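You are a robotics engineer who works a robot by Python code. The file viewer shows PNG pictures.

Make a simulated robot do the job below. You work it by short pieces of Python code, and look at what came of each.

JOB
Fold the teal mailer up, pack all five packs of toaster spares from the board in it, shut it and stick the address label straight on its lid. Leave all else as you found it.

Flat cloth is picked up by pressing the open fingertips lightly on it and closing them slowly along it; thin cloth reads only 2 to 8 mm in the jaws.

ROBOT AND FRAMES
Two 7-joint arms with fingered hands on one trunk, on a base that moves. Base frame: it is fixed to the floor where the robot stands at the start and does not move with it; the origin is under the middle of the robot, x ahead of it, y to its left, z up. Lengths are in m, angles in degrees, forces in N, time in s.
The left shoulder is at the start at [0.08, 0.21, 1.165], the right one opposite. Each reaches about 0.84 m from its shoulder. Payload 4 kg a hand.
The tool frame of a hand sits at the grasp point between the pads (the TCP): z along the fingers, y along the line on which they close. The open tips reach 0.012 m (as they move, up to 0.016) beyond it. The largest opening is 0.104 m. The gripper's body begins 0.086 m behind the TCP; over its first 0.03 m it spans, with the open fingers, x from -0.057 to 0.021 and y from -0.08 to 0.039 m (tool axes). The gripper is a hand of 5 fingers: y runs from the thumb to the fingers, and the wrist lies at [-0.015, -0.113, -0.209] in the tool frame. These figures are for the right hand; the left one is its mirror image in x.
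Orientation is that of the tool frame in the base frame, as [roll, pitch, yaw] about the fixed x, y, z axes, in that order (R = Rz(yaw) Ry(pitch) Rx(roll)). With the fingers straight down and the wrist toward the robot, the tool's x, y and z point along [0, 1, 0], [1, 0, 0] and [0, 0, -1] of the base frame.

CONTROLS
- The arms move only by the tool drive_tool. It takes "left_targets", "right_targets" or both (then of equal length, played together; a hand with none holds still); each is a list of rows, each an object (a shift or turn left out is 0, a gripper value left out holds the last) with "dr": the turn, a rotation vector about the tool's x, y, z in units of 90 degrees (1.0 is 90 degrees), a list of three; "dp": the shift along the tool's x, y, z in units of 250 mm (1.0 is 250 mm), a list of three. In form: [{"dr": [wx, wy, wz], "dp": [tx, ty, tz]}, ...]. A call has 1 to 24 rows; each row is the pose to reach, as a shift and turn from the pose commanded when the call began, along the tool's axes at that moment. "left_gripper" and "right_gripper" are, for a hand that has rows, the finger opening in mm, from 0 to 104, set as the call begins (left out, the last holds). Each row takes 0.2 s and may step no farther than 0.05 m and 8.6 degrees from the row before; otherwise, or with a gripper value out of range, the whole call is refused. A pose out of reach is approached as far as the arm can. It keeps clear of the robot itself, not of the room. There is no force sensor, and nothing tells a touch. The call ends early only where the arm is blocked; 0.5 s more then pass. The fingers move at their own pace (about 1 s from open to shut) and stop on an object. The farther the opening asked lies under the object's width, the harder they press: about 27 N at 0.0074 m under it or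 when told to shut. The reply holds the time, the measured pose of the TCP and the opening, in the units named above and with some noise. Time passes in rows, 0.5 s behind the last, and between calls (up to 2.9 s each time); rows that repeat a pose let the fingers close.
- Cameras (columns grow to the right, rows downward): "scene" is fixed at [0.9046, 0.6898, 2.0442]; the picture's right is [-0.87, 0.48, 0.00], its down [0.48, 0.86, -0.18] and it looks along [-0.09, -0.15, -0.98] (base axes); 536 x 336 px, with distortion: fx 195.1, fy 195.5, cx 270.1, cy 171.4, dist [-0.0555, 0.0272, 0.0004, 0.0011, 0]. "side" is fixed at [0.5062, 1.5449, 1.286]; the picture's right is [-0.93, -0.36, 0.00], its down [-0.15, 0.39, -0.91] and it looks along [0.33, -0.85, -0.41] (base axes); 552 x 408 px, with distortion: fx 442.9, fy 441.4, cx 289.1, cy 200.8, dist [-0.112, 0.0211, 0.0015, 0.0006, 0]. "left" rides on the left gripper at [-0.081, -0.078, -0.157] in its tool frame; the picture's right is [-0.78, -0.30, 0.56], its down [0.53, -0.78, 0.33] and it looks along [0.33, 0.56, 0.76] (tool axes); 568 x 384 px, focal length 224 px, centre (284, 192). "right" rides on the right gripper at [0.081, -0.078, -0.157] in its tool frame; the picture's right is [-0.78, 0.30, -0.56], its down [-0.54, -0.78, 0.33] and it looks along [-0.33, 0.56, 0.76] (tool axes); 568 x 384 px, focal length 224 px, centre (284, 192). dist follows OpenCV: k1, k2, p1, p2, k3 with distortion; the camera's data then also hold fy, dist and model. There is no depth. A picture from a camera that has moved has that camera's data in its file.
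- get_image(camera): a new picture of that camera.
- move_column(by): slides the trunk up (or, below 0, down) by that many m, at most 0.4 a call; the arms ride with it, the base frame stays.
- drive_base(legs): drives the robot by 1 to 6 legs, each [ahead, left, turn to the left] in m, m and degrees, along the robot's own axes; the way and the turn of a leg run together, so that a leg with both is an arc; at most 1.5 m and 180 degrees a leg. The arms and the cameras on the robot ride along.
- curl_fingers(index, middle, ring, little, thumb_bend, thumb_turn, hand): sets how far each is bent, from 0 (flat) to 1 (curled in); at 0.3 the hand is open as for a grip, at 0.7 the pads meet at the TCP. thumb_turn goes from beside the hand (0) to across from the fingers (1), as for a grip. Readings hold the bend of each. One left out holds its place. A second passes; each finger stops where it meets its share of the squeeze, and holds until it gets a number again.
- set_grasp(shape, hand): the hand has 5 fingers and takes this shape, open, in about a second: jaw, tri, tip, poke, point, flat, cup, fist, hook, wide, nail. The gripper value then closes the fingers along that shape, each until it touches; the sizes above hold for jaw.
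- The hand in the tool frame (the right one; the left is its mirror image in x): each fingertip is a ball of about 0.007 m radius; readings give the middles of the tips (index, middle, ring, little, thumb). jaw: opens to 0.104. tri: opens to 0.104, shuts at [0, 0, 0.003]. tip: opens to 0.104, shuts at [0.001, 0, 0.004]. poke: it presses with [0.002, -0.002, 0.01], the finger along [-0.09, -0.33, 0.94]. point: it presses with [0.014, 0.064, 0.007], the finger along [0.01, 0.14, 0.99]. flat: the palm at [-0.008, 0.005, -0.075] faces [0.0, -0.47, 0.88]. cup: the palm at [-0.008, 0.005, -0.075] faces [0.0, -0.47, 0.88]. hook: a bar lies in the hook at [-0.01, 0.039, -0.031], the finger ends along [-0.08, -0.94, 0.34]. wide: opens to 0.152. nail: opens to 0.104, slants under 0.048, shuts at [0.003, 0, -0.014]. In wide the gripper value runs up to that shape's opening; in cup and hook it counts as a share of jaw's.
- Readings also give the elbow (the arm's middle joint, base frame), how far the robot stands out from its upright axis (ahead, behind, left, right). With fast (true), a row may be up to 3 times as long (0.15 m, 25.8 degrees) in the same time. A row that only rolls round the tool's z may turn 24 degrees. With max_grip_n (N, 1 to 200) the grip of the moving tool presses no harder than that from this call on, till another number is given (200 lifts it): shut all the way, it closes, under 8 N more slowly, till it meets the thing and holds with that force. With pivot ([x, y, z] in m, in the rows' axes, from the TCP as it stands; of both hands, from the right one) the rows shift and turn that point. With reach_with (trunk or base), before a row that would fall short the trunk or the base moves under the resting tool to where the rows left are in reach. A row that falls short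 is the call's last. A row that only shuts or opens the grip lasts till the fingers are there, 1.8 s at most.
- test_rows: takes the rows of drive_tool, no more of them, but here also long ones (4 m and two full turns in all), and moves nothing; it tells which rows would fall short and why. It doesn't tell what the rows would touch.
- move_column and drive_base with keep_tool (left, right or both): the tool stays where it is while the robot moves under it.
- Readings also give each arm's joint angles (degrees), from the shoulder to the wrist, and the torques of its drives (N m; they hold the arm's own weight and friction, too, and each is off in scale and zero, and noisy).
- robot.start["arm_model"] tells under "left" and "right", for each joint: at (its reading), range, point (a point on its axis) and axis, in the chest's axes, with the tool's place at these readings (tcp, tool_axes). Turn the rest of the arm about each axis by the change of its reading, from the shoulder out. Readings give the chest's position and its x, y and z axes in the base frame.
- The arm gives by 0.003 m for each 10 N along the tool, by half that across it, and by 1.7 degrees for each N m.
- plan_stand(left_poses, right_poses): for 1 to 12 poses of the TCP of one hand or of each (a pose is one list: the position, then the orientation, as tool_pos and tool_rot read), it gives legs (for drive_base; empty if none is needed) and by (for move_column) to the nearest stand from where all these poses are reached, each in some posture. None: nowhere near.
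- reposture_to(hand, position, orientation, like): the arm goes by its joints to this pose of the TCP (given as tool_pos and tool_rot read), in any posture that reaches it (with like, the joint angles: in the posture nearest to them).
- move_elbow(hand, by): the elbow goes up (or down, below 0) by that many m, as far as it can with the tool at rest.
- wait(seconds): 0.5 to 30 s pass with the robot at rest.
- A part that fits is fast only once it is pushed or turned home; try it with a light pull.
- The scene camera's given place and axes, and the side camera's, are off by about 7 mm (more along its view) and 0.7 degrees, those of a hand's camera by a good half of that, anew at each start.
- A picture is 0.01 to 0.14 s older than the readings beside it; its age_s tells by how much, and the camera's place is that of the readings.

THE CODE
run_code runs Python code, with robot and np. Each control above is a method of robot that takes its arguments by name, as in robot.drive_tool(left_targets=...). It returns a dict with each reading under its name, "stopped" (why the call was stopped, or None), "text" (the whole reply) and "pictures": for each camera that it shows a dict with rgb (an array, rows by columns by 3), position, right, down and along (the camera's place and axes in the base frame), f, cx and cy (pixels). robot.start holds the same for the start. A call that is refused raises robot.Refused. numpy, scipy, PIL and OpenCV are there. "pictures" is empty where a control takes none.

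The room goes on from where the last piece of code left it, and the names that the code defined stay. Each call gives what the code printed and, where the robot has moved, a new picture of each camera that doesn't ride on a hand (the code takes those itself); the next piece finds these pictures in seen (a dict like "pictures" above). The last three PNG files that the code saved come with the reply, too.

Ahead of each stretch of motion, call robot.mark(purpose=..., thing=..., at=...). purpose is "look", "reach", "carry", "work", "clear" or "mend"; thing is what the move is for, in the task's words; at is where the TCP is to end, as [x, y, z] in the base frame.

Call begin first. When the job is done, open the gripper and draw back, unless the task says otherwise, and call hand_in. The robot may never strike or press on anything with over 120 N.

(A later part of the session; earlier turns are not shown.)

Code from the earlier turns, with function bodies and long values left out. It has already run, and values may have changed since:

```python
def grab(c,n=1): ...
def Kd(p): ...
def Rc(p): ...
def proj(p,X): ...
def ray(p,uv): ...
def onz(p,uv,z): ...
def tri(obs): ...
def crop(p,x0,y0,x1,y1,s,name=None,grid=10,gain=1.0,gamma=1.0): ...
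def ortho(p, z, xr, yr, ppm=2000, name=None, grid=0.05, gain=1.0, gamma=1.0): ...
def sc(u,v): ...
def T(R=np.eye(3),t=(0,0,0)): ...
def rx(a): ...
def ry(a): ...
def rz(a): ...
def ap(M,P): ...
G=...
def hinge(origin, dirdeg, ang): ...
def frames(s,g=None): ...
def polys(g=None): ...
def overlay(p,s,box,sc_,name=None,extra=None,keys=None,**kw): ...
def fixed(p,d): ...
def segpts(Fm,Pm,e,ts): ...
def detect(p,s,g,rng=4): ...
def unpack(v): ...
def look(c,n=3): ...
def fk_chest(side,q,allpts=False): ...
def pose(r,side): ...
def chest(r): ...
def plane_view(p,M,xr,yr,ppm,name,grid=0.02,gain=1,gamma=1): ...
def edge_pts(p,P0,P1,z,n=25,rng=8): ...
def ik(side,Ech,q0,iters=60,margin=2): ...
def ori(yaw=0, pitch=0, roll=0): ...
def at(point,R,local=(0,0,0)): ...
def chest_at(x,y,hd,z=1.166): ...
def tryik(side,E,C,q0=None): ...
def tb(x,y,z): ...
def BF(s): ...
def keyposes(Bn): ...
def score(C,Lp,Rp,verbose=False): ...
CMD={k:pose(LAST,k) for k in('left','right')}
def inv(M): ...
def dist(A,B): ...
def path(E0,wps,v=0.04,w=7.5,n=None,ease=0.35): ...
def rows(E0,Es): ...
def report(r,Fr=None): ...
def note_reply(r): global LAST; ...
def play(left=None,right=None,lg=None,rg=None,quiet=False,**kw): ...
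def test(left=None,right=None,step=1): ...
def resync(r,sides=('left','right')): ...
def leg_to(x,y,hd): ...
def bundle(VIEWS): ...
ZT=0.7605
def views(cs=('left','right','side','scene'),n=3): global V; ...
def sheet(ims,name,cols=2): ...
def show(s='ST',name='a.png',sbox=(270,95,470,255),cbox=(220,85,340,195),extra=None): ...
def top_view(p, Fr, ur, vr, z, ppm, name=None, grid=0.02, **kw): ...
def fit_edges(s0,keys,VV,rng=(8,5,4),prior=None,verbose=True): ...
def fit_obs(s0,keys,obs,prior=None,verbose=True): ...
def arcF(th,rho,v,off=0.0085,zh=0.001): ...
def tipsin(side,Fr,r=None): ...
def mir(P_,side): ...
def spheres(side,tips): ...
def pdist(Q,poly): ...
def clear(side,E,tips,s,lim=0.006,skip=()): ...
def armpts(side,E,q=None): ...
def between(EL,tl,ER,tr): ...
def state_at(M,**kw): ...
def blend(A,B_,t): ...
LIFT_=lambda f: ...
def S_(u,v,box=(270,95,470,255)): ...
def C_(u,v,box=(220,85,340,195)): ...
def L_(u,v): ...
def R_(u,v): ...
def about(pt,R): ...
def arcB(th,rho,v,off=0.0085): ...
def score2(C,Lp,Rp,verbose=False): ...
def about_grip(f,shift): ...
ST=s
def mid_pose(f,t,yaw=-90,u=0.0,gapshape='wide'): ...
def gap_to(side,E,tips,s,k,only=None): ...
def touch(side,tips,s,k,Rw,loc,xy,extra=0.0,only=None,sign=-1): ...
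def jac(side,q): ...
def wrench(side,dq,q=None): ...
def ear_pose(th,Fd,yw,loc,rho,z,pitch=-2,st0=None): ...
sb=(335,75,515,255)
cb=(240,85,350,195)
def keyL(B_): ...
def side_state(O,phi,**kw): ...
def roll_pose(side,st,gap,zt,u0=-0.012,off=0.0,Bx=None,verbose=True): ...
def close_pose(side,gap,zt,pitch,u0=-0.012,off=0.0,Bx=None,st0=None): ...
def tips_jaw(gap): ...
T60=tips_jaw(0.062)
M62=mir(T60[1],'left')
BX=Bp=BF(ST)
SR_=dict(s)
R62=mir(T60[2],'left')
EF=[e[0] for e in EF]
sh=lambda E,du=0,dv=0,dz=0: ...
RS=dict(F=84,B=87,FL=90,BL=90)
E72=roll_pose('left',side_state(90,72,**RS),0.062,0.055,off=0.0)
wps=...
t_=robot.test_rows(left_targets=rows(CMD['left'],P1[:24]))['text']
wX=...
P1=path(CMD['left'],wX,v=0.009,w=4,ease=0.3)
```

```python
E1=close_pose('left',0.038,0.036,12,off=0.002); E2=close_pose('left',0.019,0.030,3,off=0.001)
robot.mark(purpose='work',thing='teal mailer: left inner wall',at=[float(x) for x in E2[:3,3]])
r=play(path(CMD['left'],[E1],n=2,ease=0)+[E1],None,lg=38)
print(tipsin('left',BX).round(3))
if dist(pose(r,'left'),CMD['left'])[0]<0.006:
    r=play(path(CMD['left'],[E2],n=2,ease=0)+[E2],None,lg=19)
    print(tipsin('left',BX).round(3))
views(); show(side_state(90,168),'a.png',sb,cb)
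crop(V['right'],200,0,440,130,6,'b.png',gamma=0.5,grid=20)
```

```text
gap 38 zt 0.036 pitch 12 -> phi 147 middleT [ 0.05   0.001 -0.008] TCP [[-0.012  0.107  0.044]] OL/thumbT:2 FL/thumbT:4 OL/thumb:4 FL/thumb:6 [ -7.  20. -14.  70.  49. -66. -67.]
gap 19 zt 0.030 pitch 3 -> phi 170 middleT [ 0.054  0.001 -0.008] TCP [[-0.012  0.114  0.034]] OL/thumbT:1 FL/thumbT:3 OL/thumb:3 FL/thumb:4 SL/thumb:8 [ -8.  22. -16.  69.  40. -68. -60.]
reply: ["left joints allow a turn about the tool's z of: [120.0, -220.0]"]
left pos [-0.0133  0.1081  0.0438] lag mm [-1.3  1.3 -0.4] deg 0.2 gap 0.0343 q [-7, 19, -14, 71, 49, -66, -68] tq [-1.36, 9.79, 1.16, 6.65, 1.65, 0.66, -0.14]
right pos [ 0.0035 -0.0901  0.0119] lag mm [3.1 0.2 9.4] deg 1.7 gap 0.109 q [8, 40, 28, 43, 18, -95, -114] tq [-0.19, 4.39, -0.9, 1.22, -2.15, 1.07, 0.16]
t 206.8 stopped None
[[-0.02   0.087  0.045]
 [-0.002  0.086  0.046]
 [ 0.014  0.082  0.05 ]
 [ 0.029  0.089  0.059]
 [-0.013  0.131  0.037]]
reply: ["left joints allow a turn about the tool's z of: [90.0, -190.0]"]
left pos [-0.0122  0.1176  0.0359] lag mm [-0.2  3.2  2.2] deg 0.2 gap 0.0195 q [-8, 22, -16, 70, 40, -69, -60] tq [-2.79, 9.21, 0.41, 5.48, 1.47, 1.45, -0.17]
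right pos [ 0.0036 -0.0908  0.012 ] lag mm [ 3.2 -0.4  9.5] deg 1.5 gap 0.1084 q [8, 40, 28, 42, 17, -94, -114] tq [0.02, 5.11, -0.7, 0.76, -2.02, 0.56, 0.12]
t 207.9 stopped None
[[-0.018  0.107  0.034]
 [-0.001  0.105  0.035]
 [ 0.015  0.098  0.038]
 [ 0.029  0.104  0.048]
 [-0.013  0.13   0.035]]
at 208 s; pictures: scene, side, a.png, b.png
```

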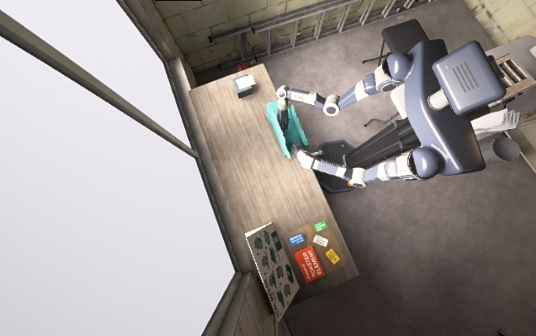

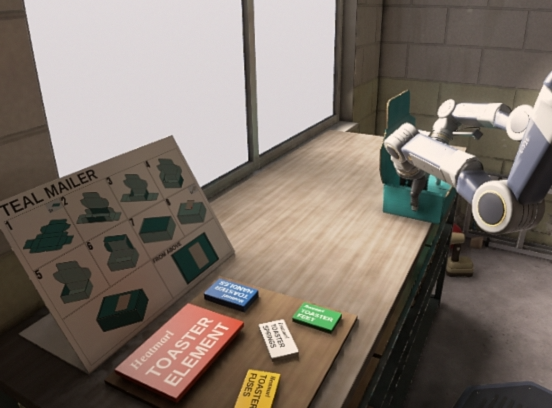

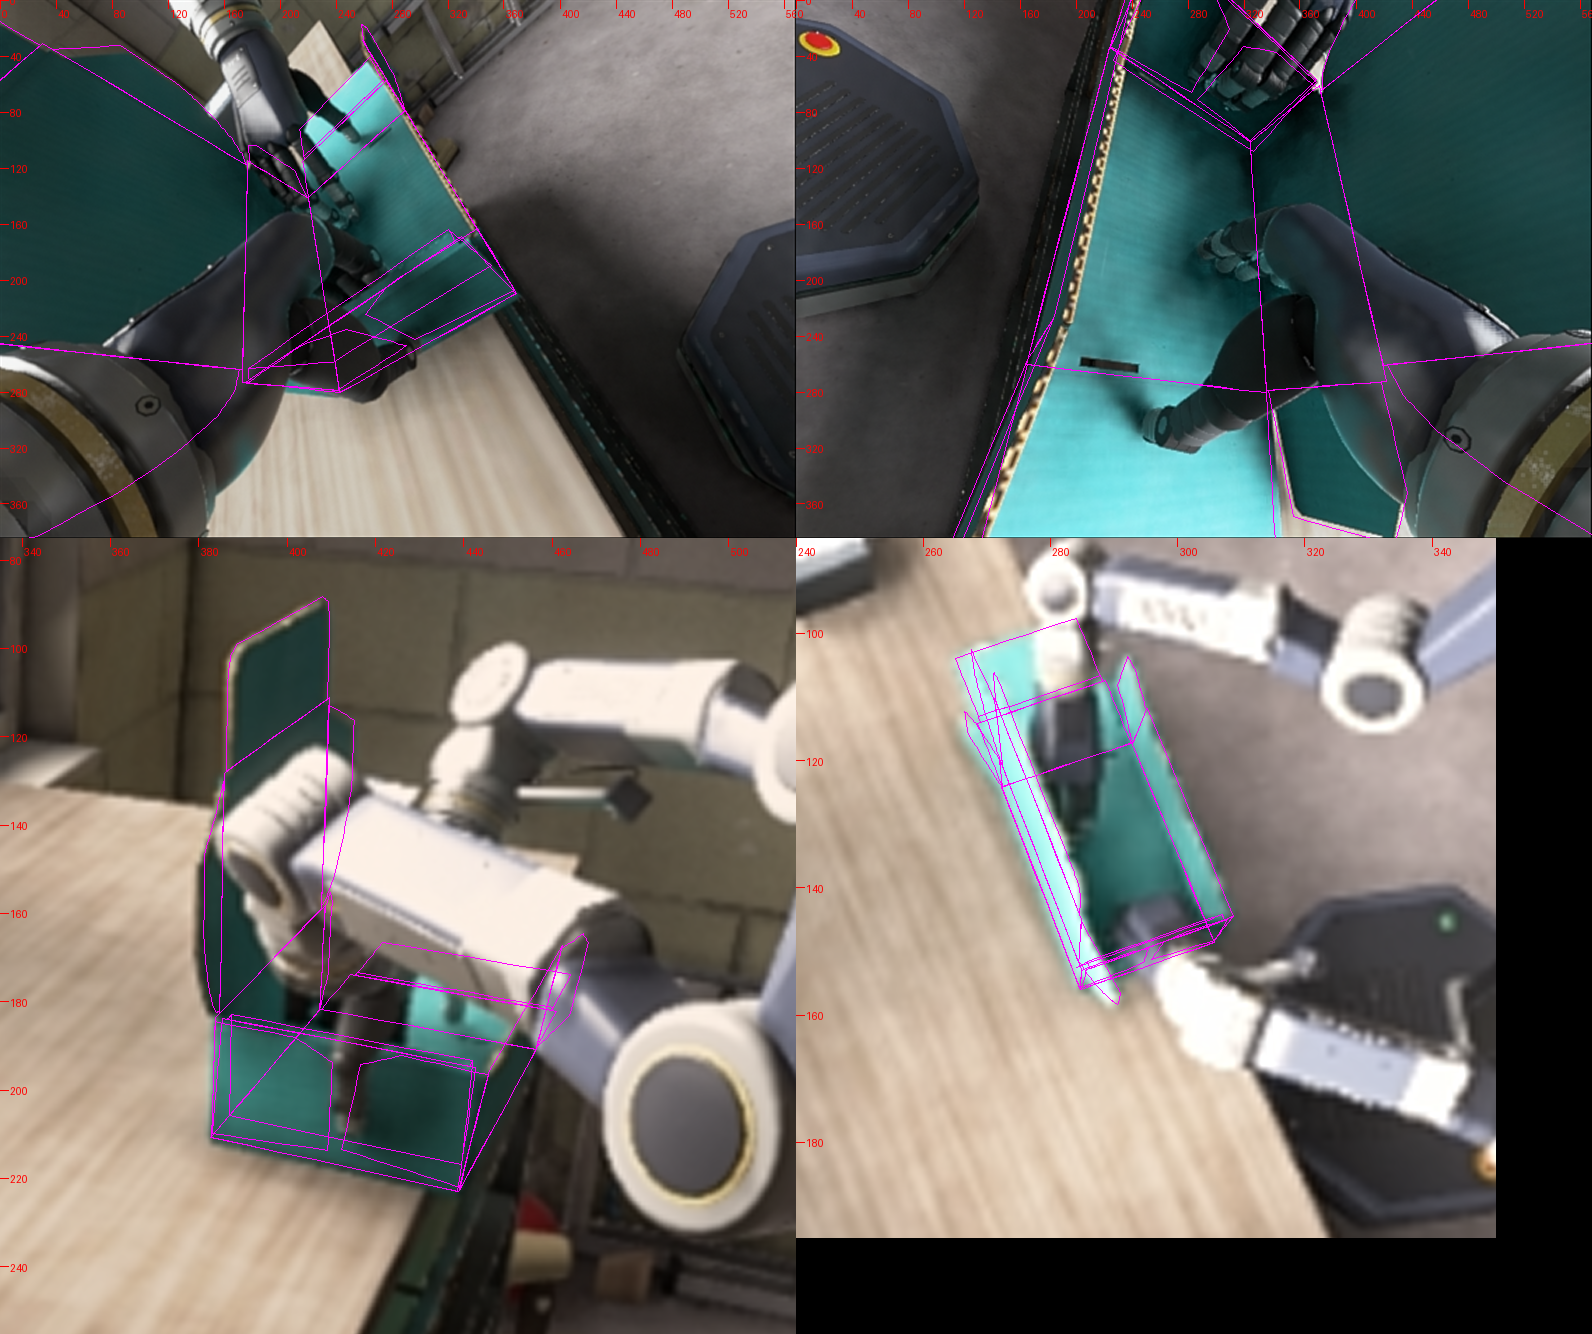

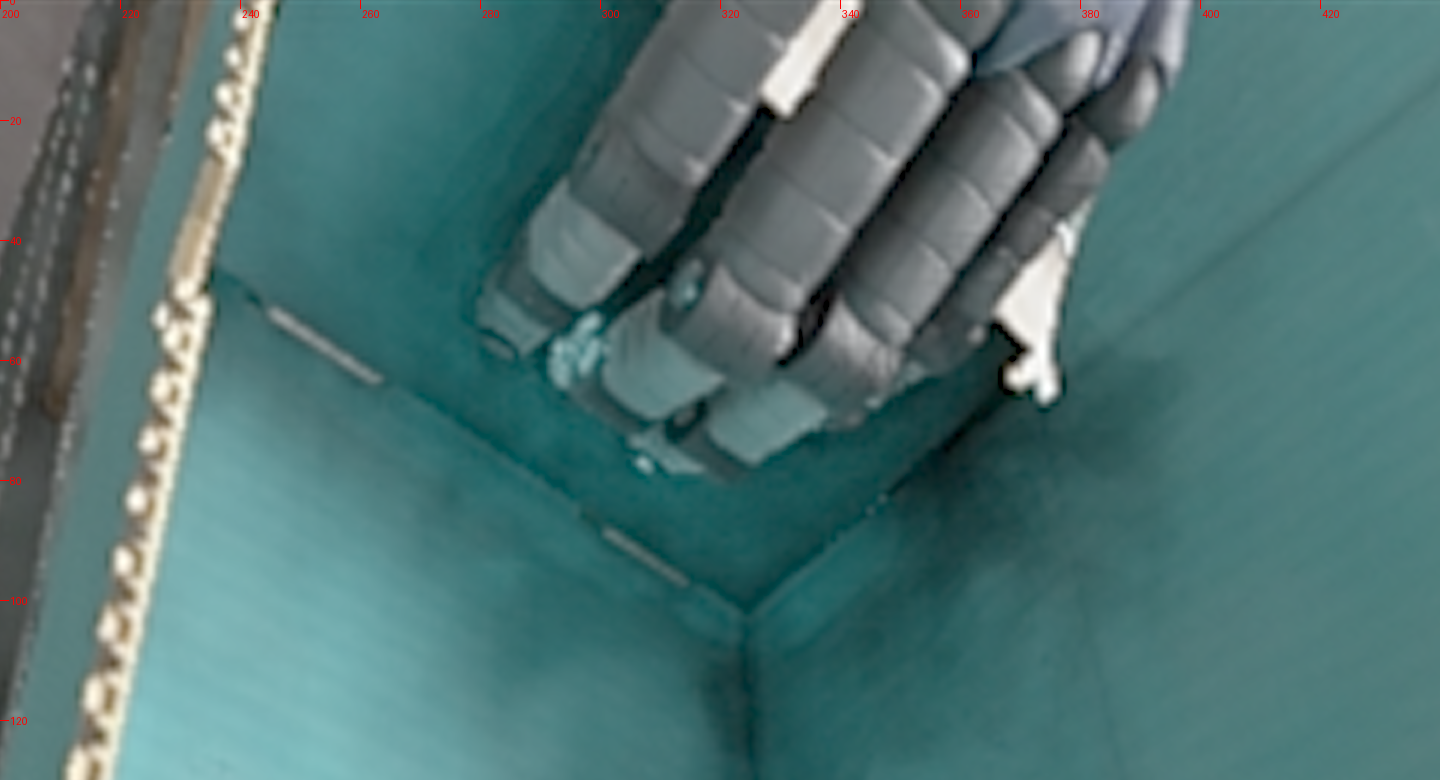

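```python
E3=BX@T(ori(-90,0),(-0.012,0.1188,0.031))
robot.mark(purpose='work',thing='teal mailer: press the left tabs home',at=[float(x) for x in E3[:3,3]])
r=play(path(CMD['left'],[E3],n=2,ease=0)+[E3]*2,None,lg=0)
print(tipsin('left',BX).round(3))
views(); show(side_state(90,180),'a.png',sb,cb)
crop(V['right'],200,0,440,130,6,'b.png',gamma=0.5,grid=20)
```

```text
reply: ["left joints allow a turn about the tool's z of: [80.0, -180.0]"]
left pos [-0.0116  0.1205  0.0362] lag mm [0.4 1.7 5.2] deg 0.3 gap 0.0125 q [-9, 23, -17, 71, 37, -70, -57] tq [-1.87, 7.94, 0.53, 3.72, 0.63, 0.56, -0.15]
right pos [ 0.0032 -0.0905  0.012 ] lag mm [ 2.8 -0.1  9.5] deg 1.5 gap 0.1091 q [8, 40, 28, 42, 18, -94, -114] tq [-0.2, 4.06, -0.93, 1.53, -2.22, 0.81, 0.13]
t 209.3 stopped None
[[-0.018  0.111  0.033]
 [-0.001  0.11   0.034]
 [ 0.015  0.108  0.037]
 [ 0.031  0.111  0.048]
 [-0.012  0.129  0.036]]
at 209 s; pictures: scene, side, a.png, b.png
```

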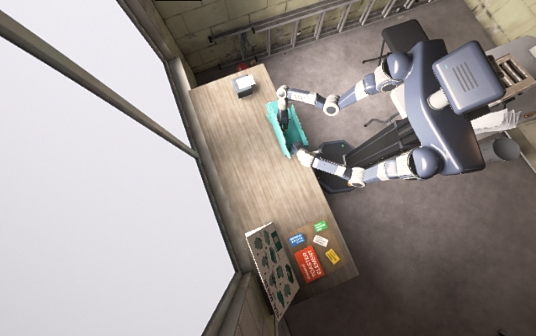

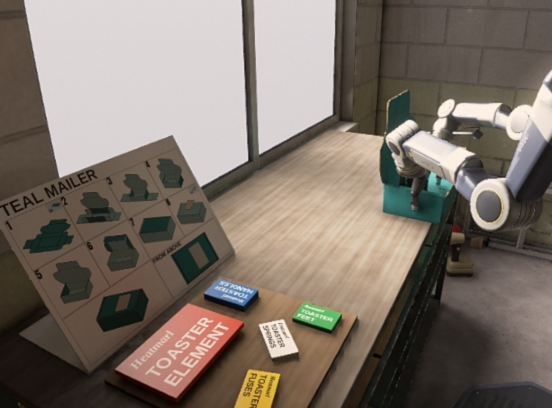

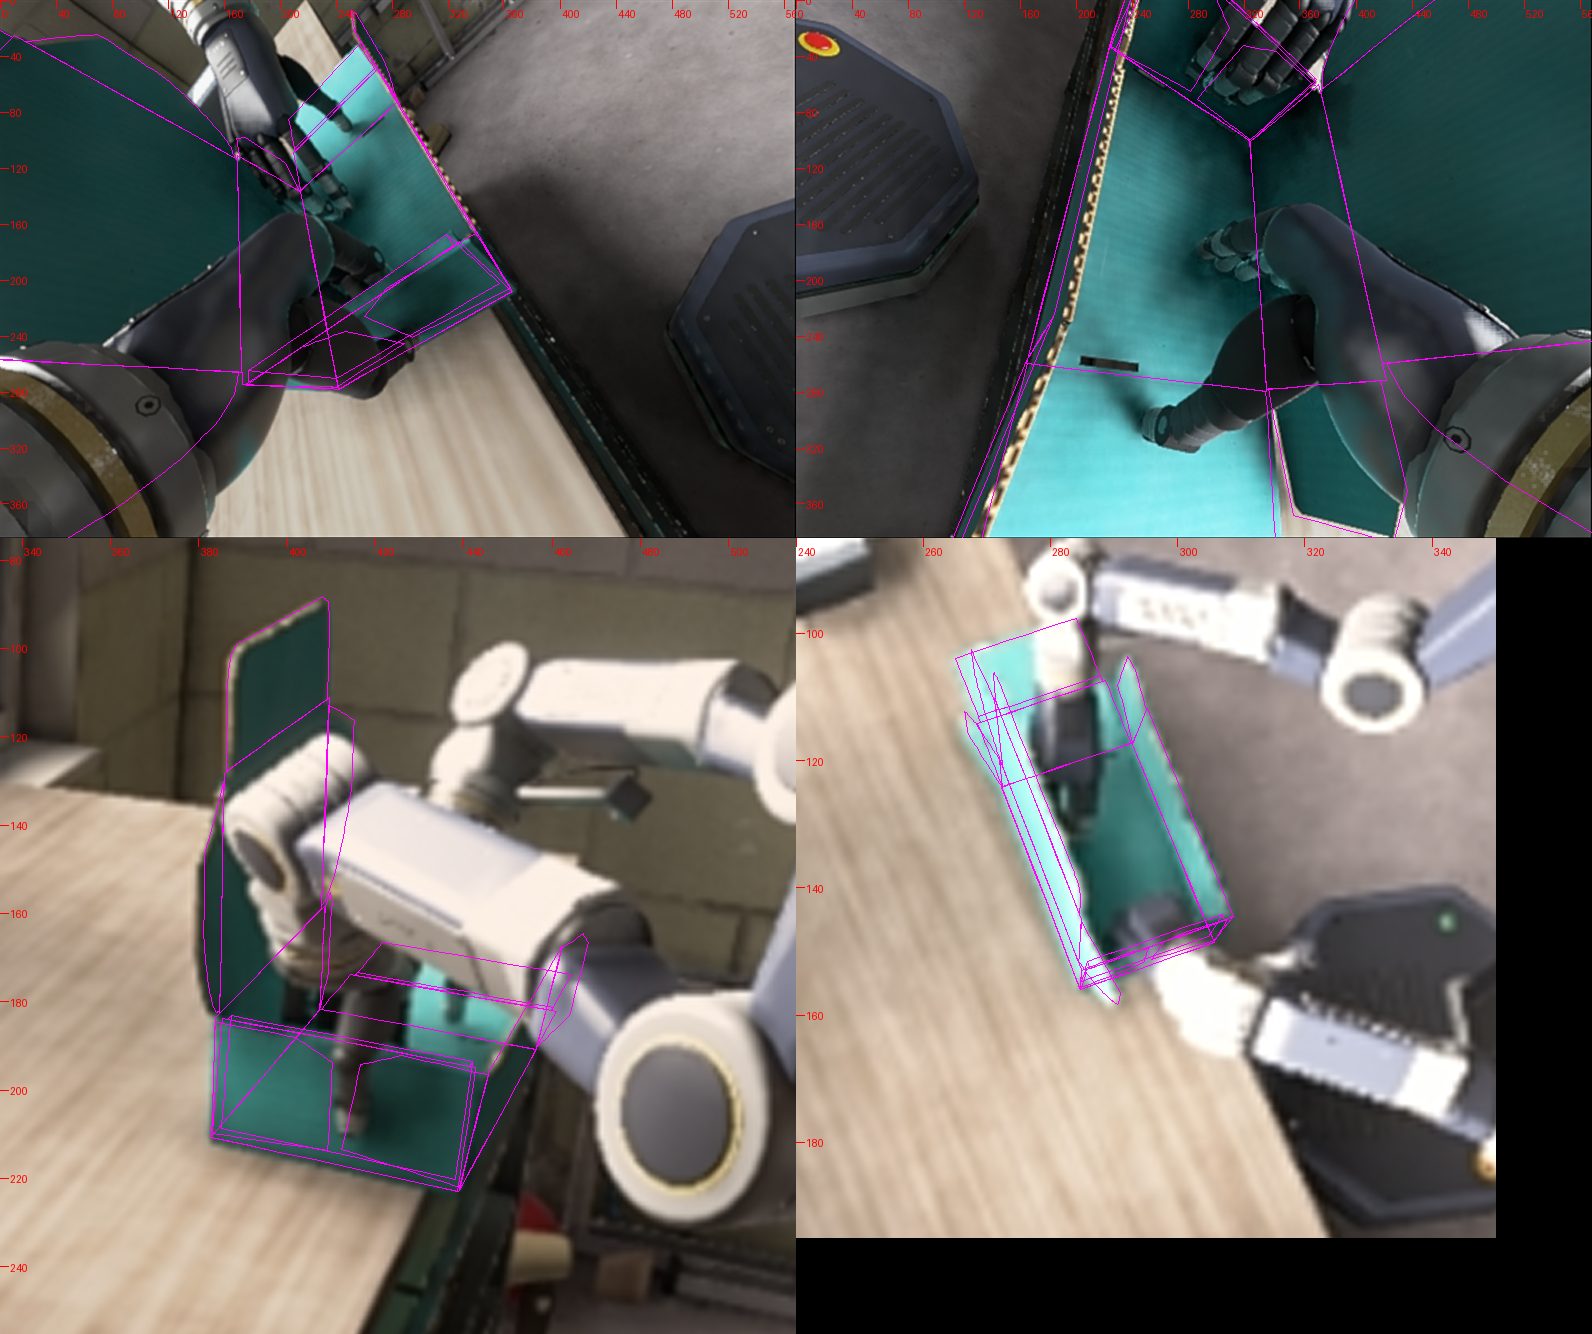

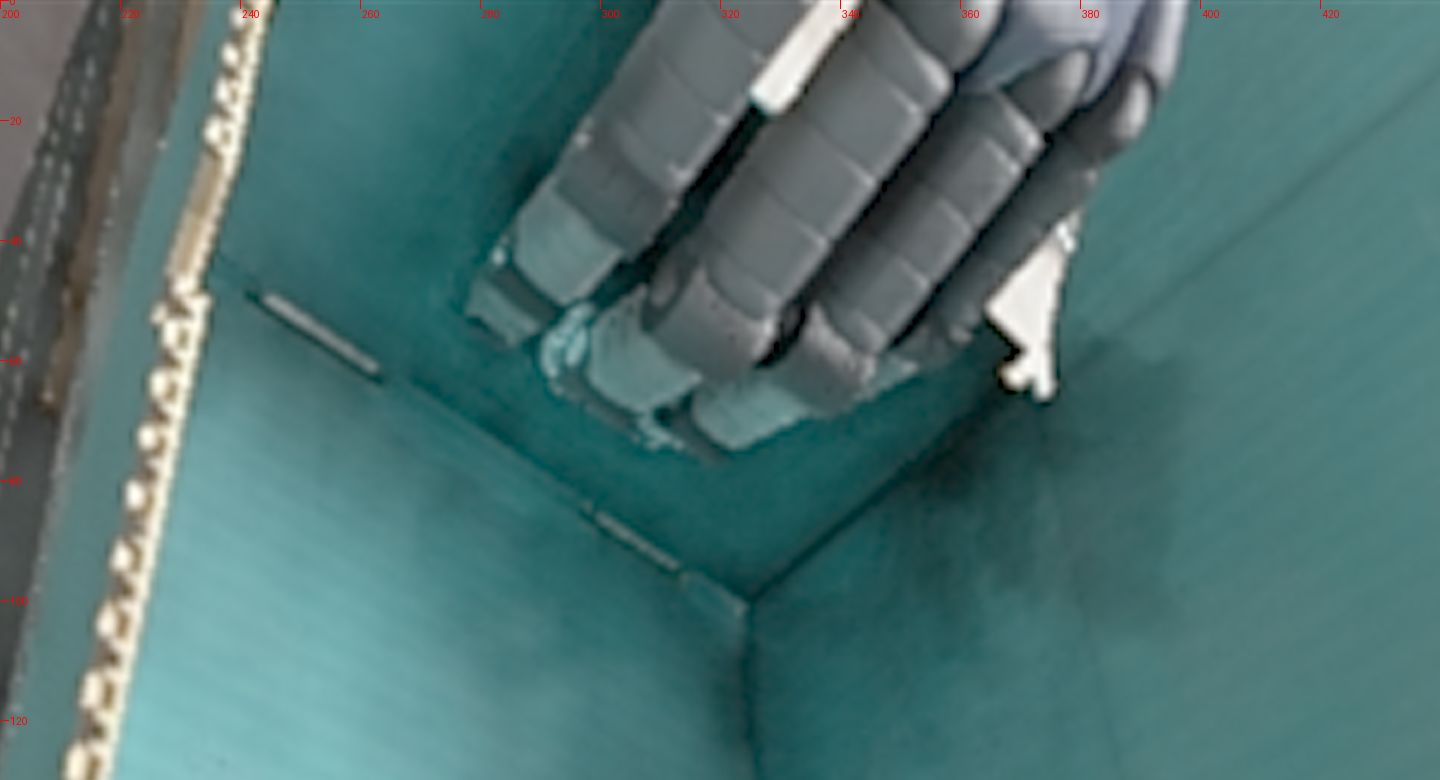

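```python
E4=BX@T(ori(-90,0),(-0.012,0.1188,0.037))
robot.mark(purpose='clear',thing='teal mailer: left side wall',at=[float(x) for x in E4[:3,3]])
r=play([E3,E3,E4,E4],None,lg=34)
print(tipsin('left',BX).round(3))
views(); show(side_state(90,180),'a.png',sb,cb)
crop(V['right'],200,0,440,130,6,'b.png',gamma=0.5,grid=20)
```

```text
reply: ["left joints allow a turn about the tool's z of: [80.0, -190.0]"]
left pos [-0.0132  0.1187  0.038 ] lag mm [-1.2 -0.1  1. ] deg 0.2 gap 0.0346 q [-9, 23, -17, 71, 37, -71, -56] tq [-0.05, 10.0, 1.74, 5.66, 0.35, 0.17, -0.11]
right pos [ 0.0033 -0.0906  0.0117] lag mm [ 2.8 -0.2  9.2] deg 1.4 gap 0.1095 q [7, 40, 28, 43, 17, -95, -114] tq [0.49, 4.7, -0.6, 1.32, -2.15, 1.14, 0.07]
t 211.1 stopped None
[[-0.019  0.094  0.034]
 [-0.002  0.093  0.034]
 [ 0.014  0.094  0.038]
 [ 0.028  0.092  0.05 ]
 [-0.014  0.144  0.035]]
at 211 s; pictures: scene, side, a.png, b.png
```

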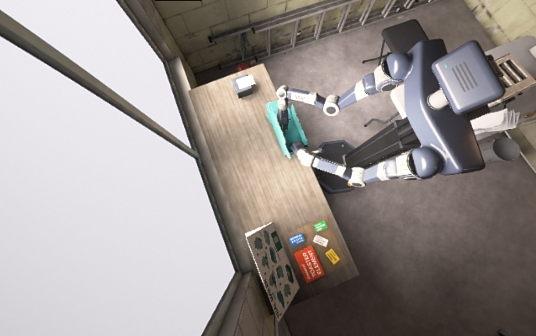

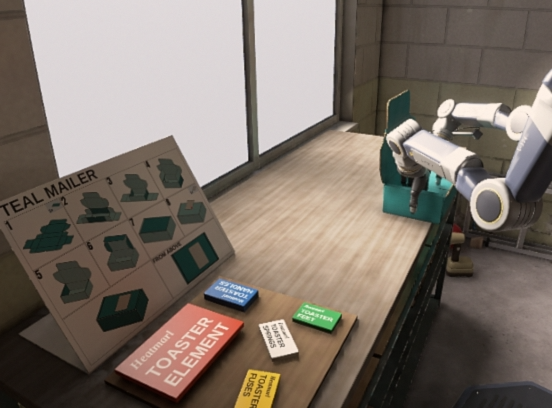

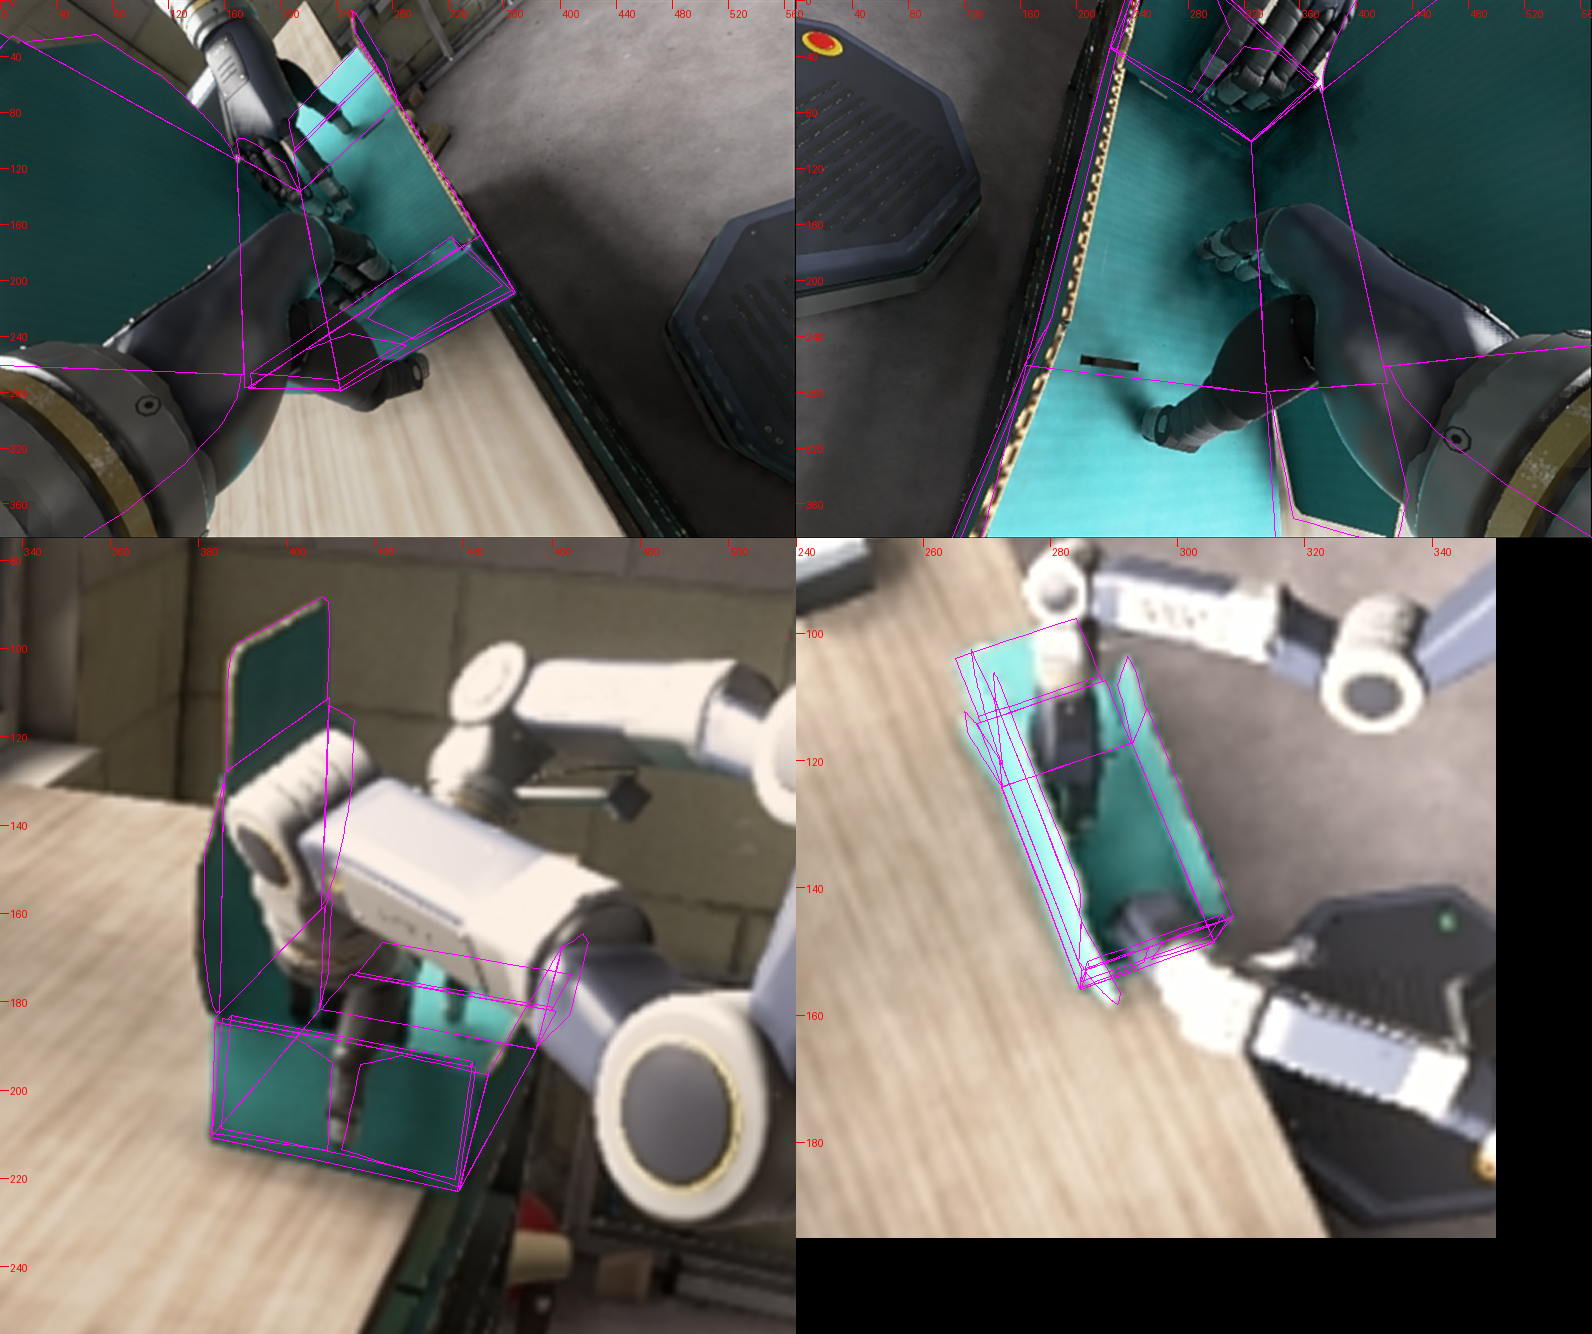

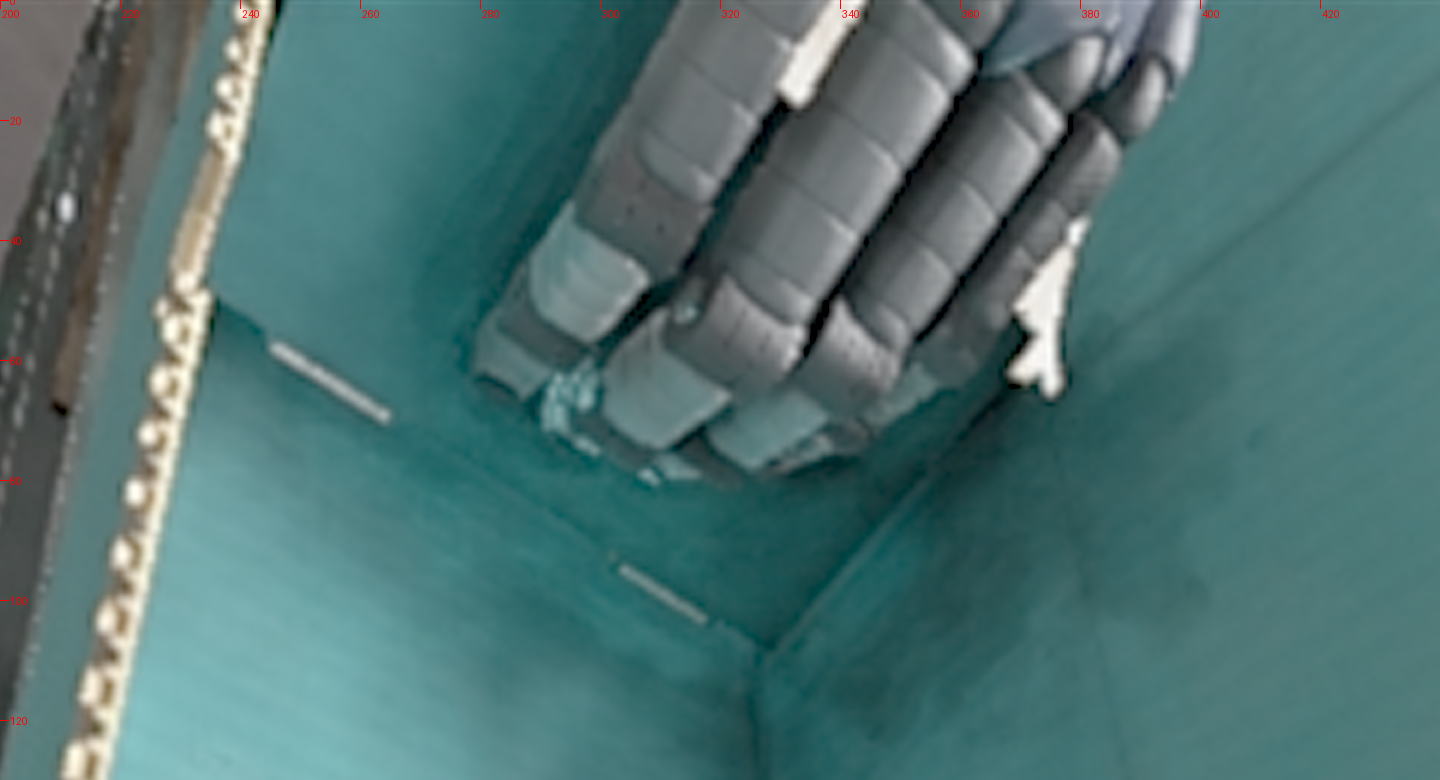

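```python
PLc,PRc=V['left'],V['right']
st=side_state(90,166)
sheet([crop(PLc,240,130,380,260,8,gamma=0.5,grid=10),overlay(PLc,st,(240,130,380,260),8,keys=['OL','SL','IL','F','FL'],gamma=0.5,grid=10)],'b.png')
sheet([crop(V['side'],375,175,455,228,10,gamma=0.6),overlay(V['side'],st,(375,175,455,228),10,keys=['OL','SL','IL'],gamma=0.6)],'c.png')
```

```text
at 211 s; pictures: c.png
```

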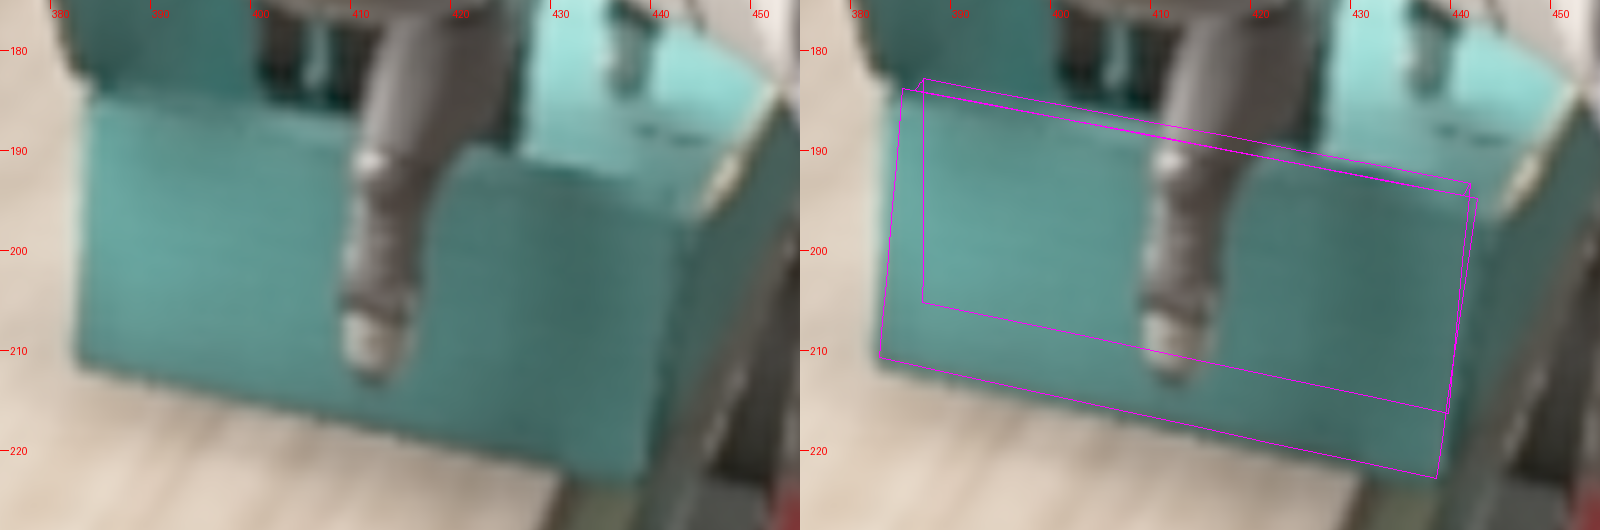

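View b.png

```text
The path b.png is not an absolute path, it should start with `/`. Maybe you meant /b.png?
```

```python
import os; print(os.getcwd())
sheet([crop(PLc,270,140,380,230,8,gamma=0.5,grid=10),overlay(PLc,st,(270,140,380,230),8,keys=['OL','SL','IL','F','FL'],gamma=0.5,grid=10)],'d.png')
```

```text
/workdir/runs/start0
at 211 s; pictures: d.png
```

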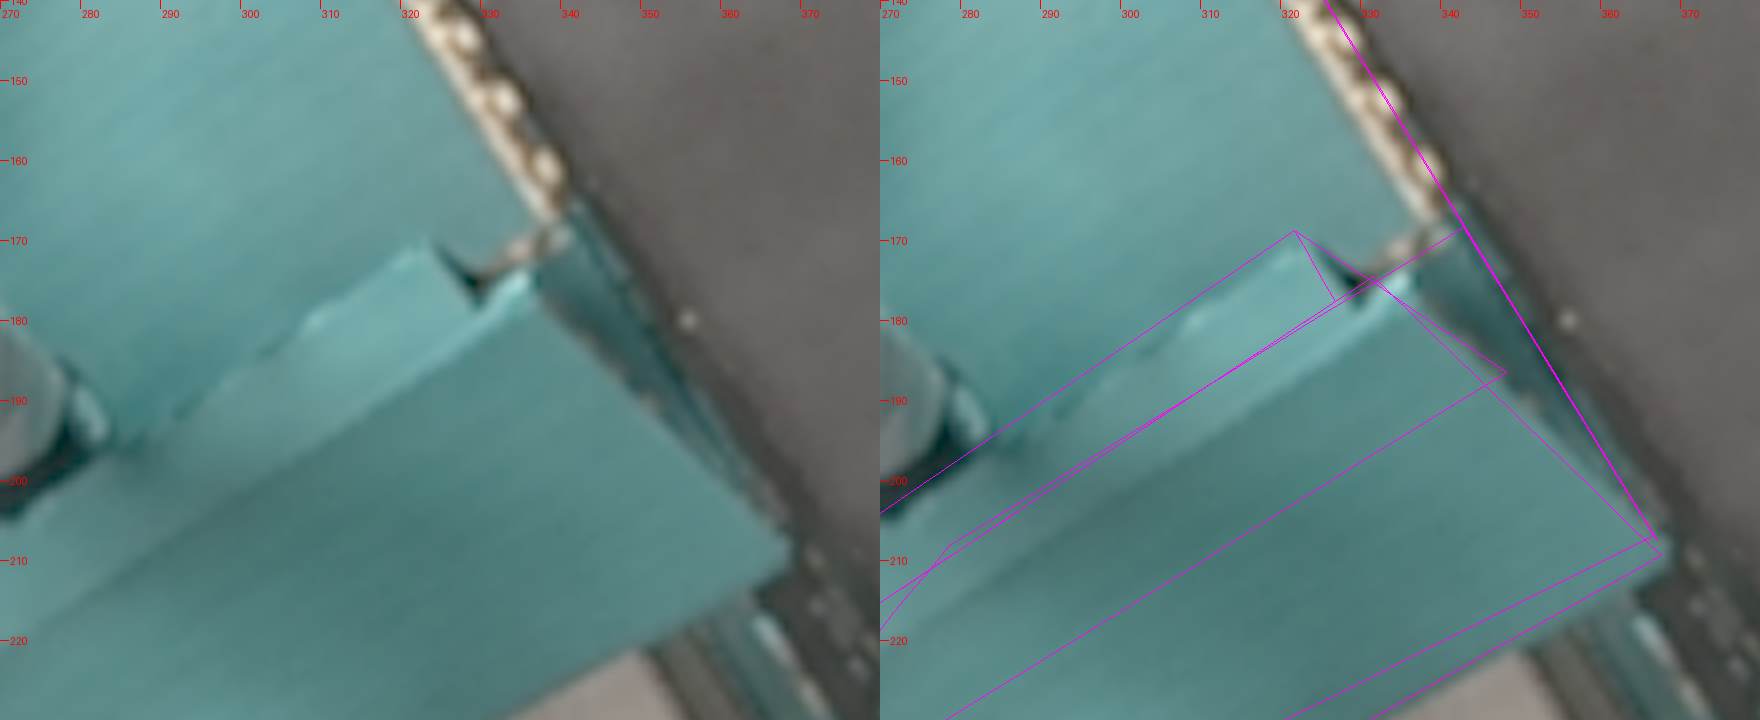

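```python
PRc=V['right']
for nm,pts in(('tips open',[(-0.019,0.094,0.034),(-0.002,0.093,0.034)]),('tips pinch',[(-0.018,0.111,0.033),(-0.001,0.110,0.034)])): print(nm,proj(PRc,ap(BX,pts)).round(1).tolist())
print('corners',proj(PRc,ap(BX,[(0.0755,0.12,0.002),(-0.0755,0.12,0.002)])).round(1).tolist())
for nm,uv in(('slotF',[(241,49),(265,63)]),('slotB',[(297,85),(314,96)])):
    print(nm,[ap(inv(BX),onz(PRc,p_,ZT+0.002))[0].round(4).tolist() for p_ in uv])
for phi in(160,164,168,172,176,180):
  for S in(90,70):
    st=dict(ST,OL=89.5,SL=S,IL=phi-S); M=frames(st)['IL']
    print(phi,S,'corner',proj(PRc,ap(M,(G['hi'],-G['ai'],-0.001)))[0].round(1),'tab F',proj(PRc,ap(M,[(G['hi']+0.0015,0.052,-0.001),(G['hi']+0.0015,0.026,-0.001)])).round(1).tolist(),ap(inv(BX)@M,(G['hi']+0.003,0,0))[0].round(4))
crop(PRc,225,35,345,125,12,'b.png',gamma=0.45,gain=1.3,grid=10)
```

```text
tips open [[282.7, 56.8], [295.3, 66.2]]
tips pinch [[283.6, 48.4], [296.2, 57.2]]
corners [[324.8, 101.3], [225.1, 35.3]]
slotF [[-0.0556, 0.1147, 0.002], [-0.0242, 0.1177, 0.002]]
slotB [[0.0249, 0.1159, 0.002], [0.0547, 0.1163, 0.002]]
160 90 corner [328.9 113.2] tab F [[244.0, 61.0], [265.0, 74.3]] [-0.      0.0877  0.0076]
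160 70 corner [330.2 111.8] tab F [[245.0, 59.0], [266.1, 72.4]] [-0.      0.0881  0.01  ]
164 90 corner [327.8 111.3] tab F [[243.8, 59.3], [264.5, 72.5]] [-0.      0.0929  0.0059]
164 70 corner [329.1 109.9] tab F [[244.8, 57.3], [265.6, 70.6]] [-0.      0.0934  0.0083]
168 90 corner [326.9 109.1] tab F [[243.8, 57.4], [264.2, 70.4]] [-0.      0.0982  0.0045]
168 70 corner [328.1 107.8] tab F [[244.8, 55.3], [265.3, 68.6]] [-0.      0.0987  0.0069]
172 90 corner [326.2 106.9] tab F [[243.9, 55.1], [264.1, 68.1]] [-0.      0.1036  0.0035]
172 70 corner [327.4 105.5] tab F [[244.9, 53.1], [265.2, 66.3]] [-0.      0.1041  0.0059]
176 90 corner [325.7 104.4] tab F [[244.2, 52.6], [264.2, 65.6]] [-0.      0.1091  0.0029]
176 70 corner [326.9 103.1] tab F [[245.2, 50.6], [265.2, 63.8]] [-0.      0.1096  0.0053]
180 90 corner [325.3 101.9] tab F [[244.6, 49.9], [264.4, 62.9]] [-0.      0.1146  0.0026]
180 70 corner [326.5 100.5] tab F [[245.6, 47.9], [265.4, 61.1]] [-0.      0.1151  0.0051]
at 211 s; pictures: b.png
```

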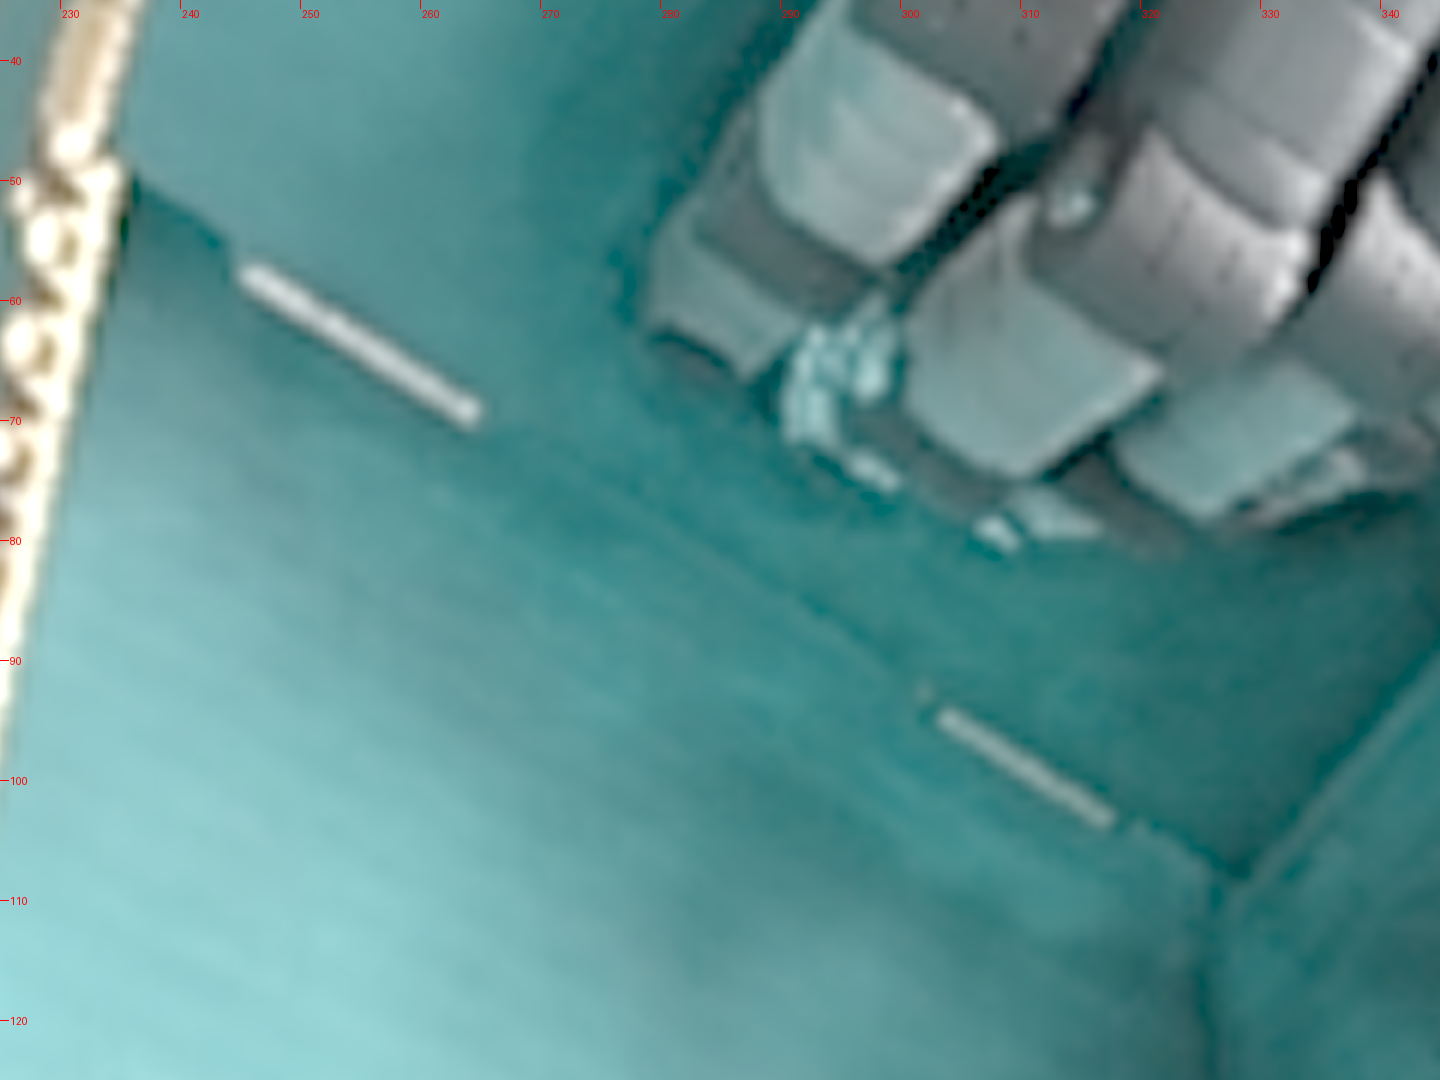

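```python
PS=look('side',24)
crop(PS,0,160,240,360,7,'b.png',gain=1.5,gamma=0.8,grid=20)
sheet([crop(PS,45,255,110,315,14,gain=1.7,gamma=0.7,grid=0),crop(PS,92,225,157,285,14,gain=1.7,gamma=0.7,grid=0)],'c.png')
```

```text
at 211 s; pictures: b.png, c.png
```

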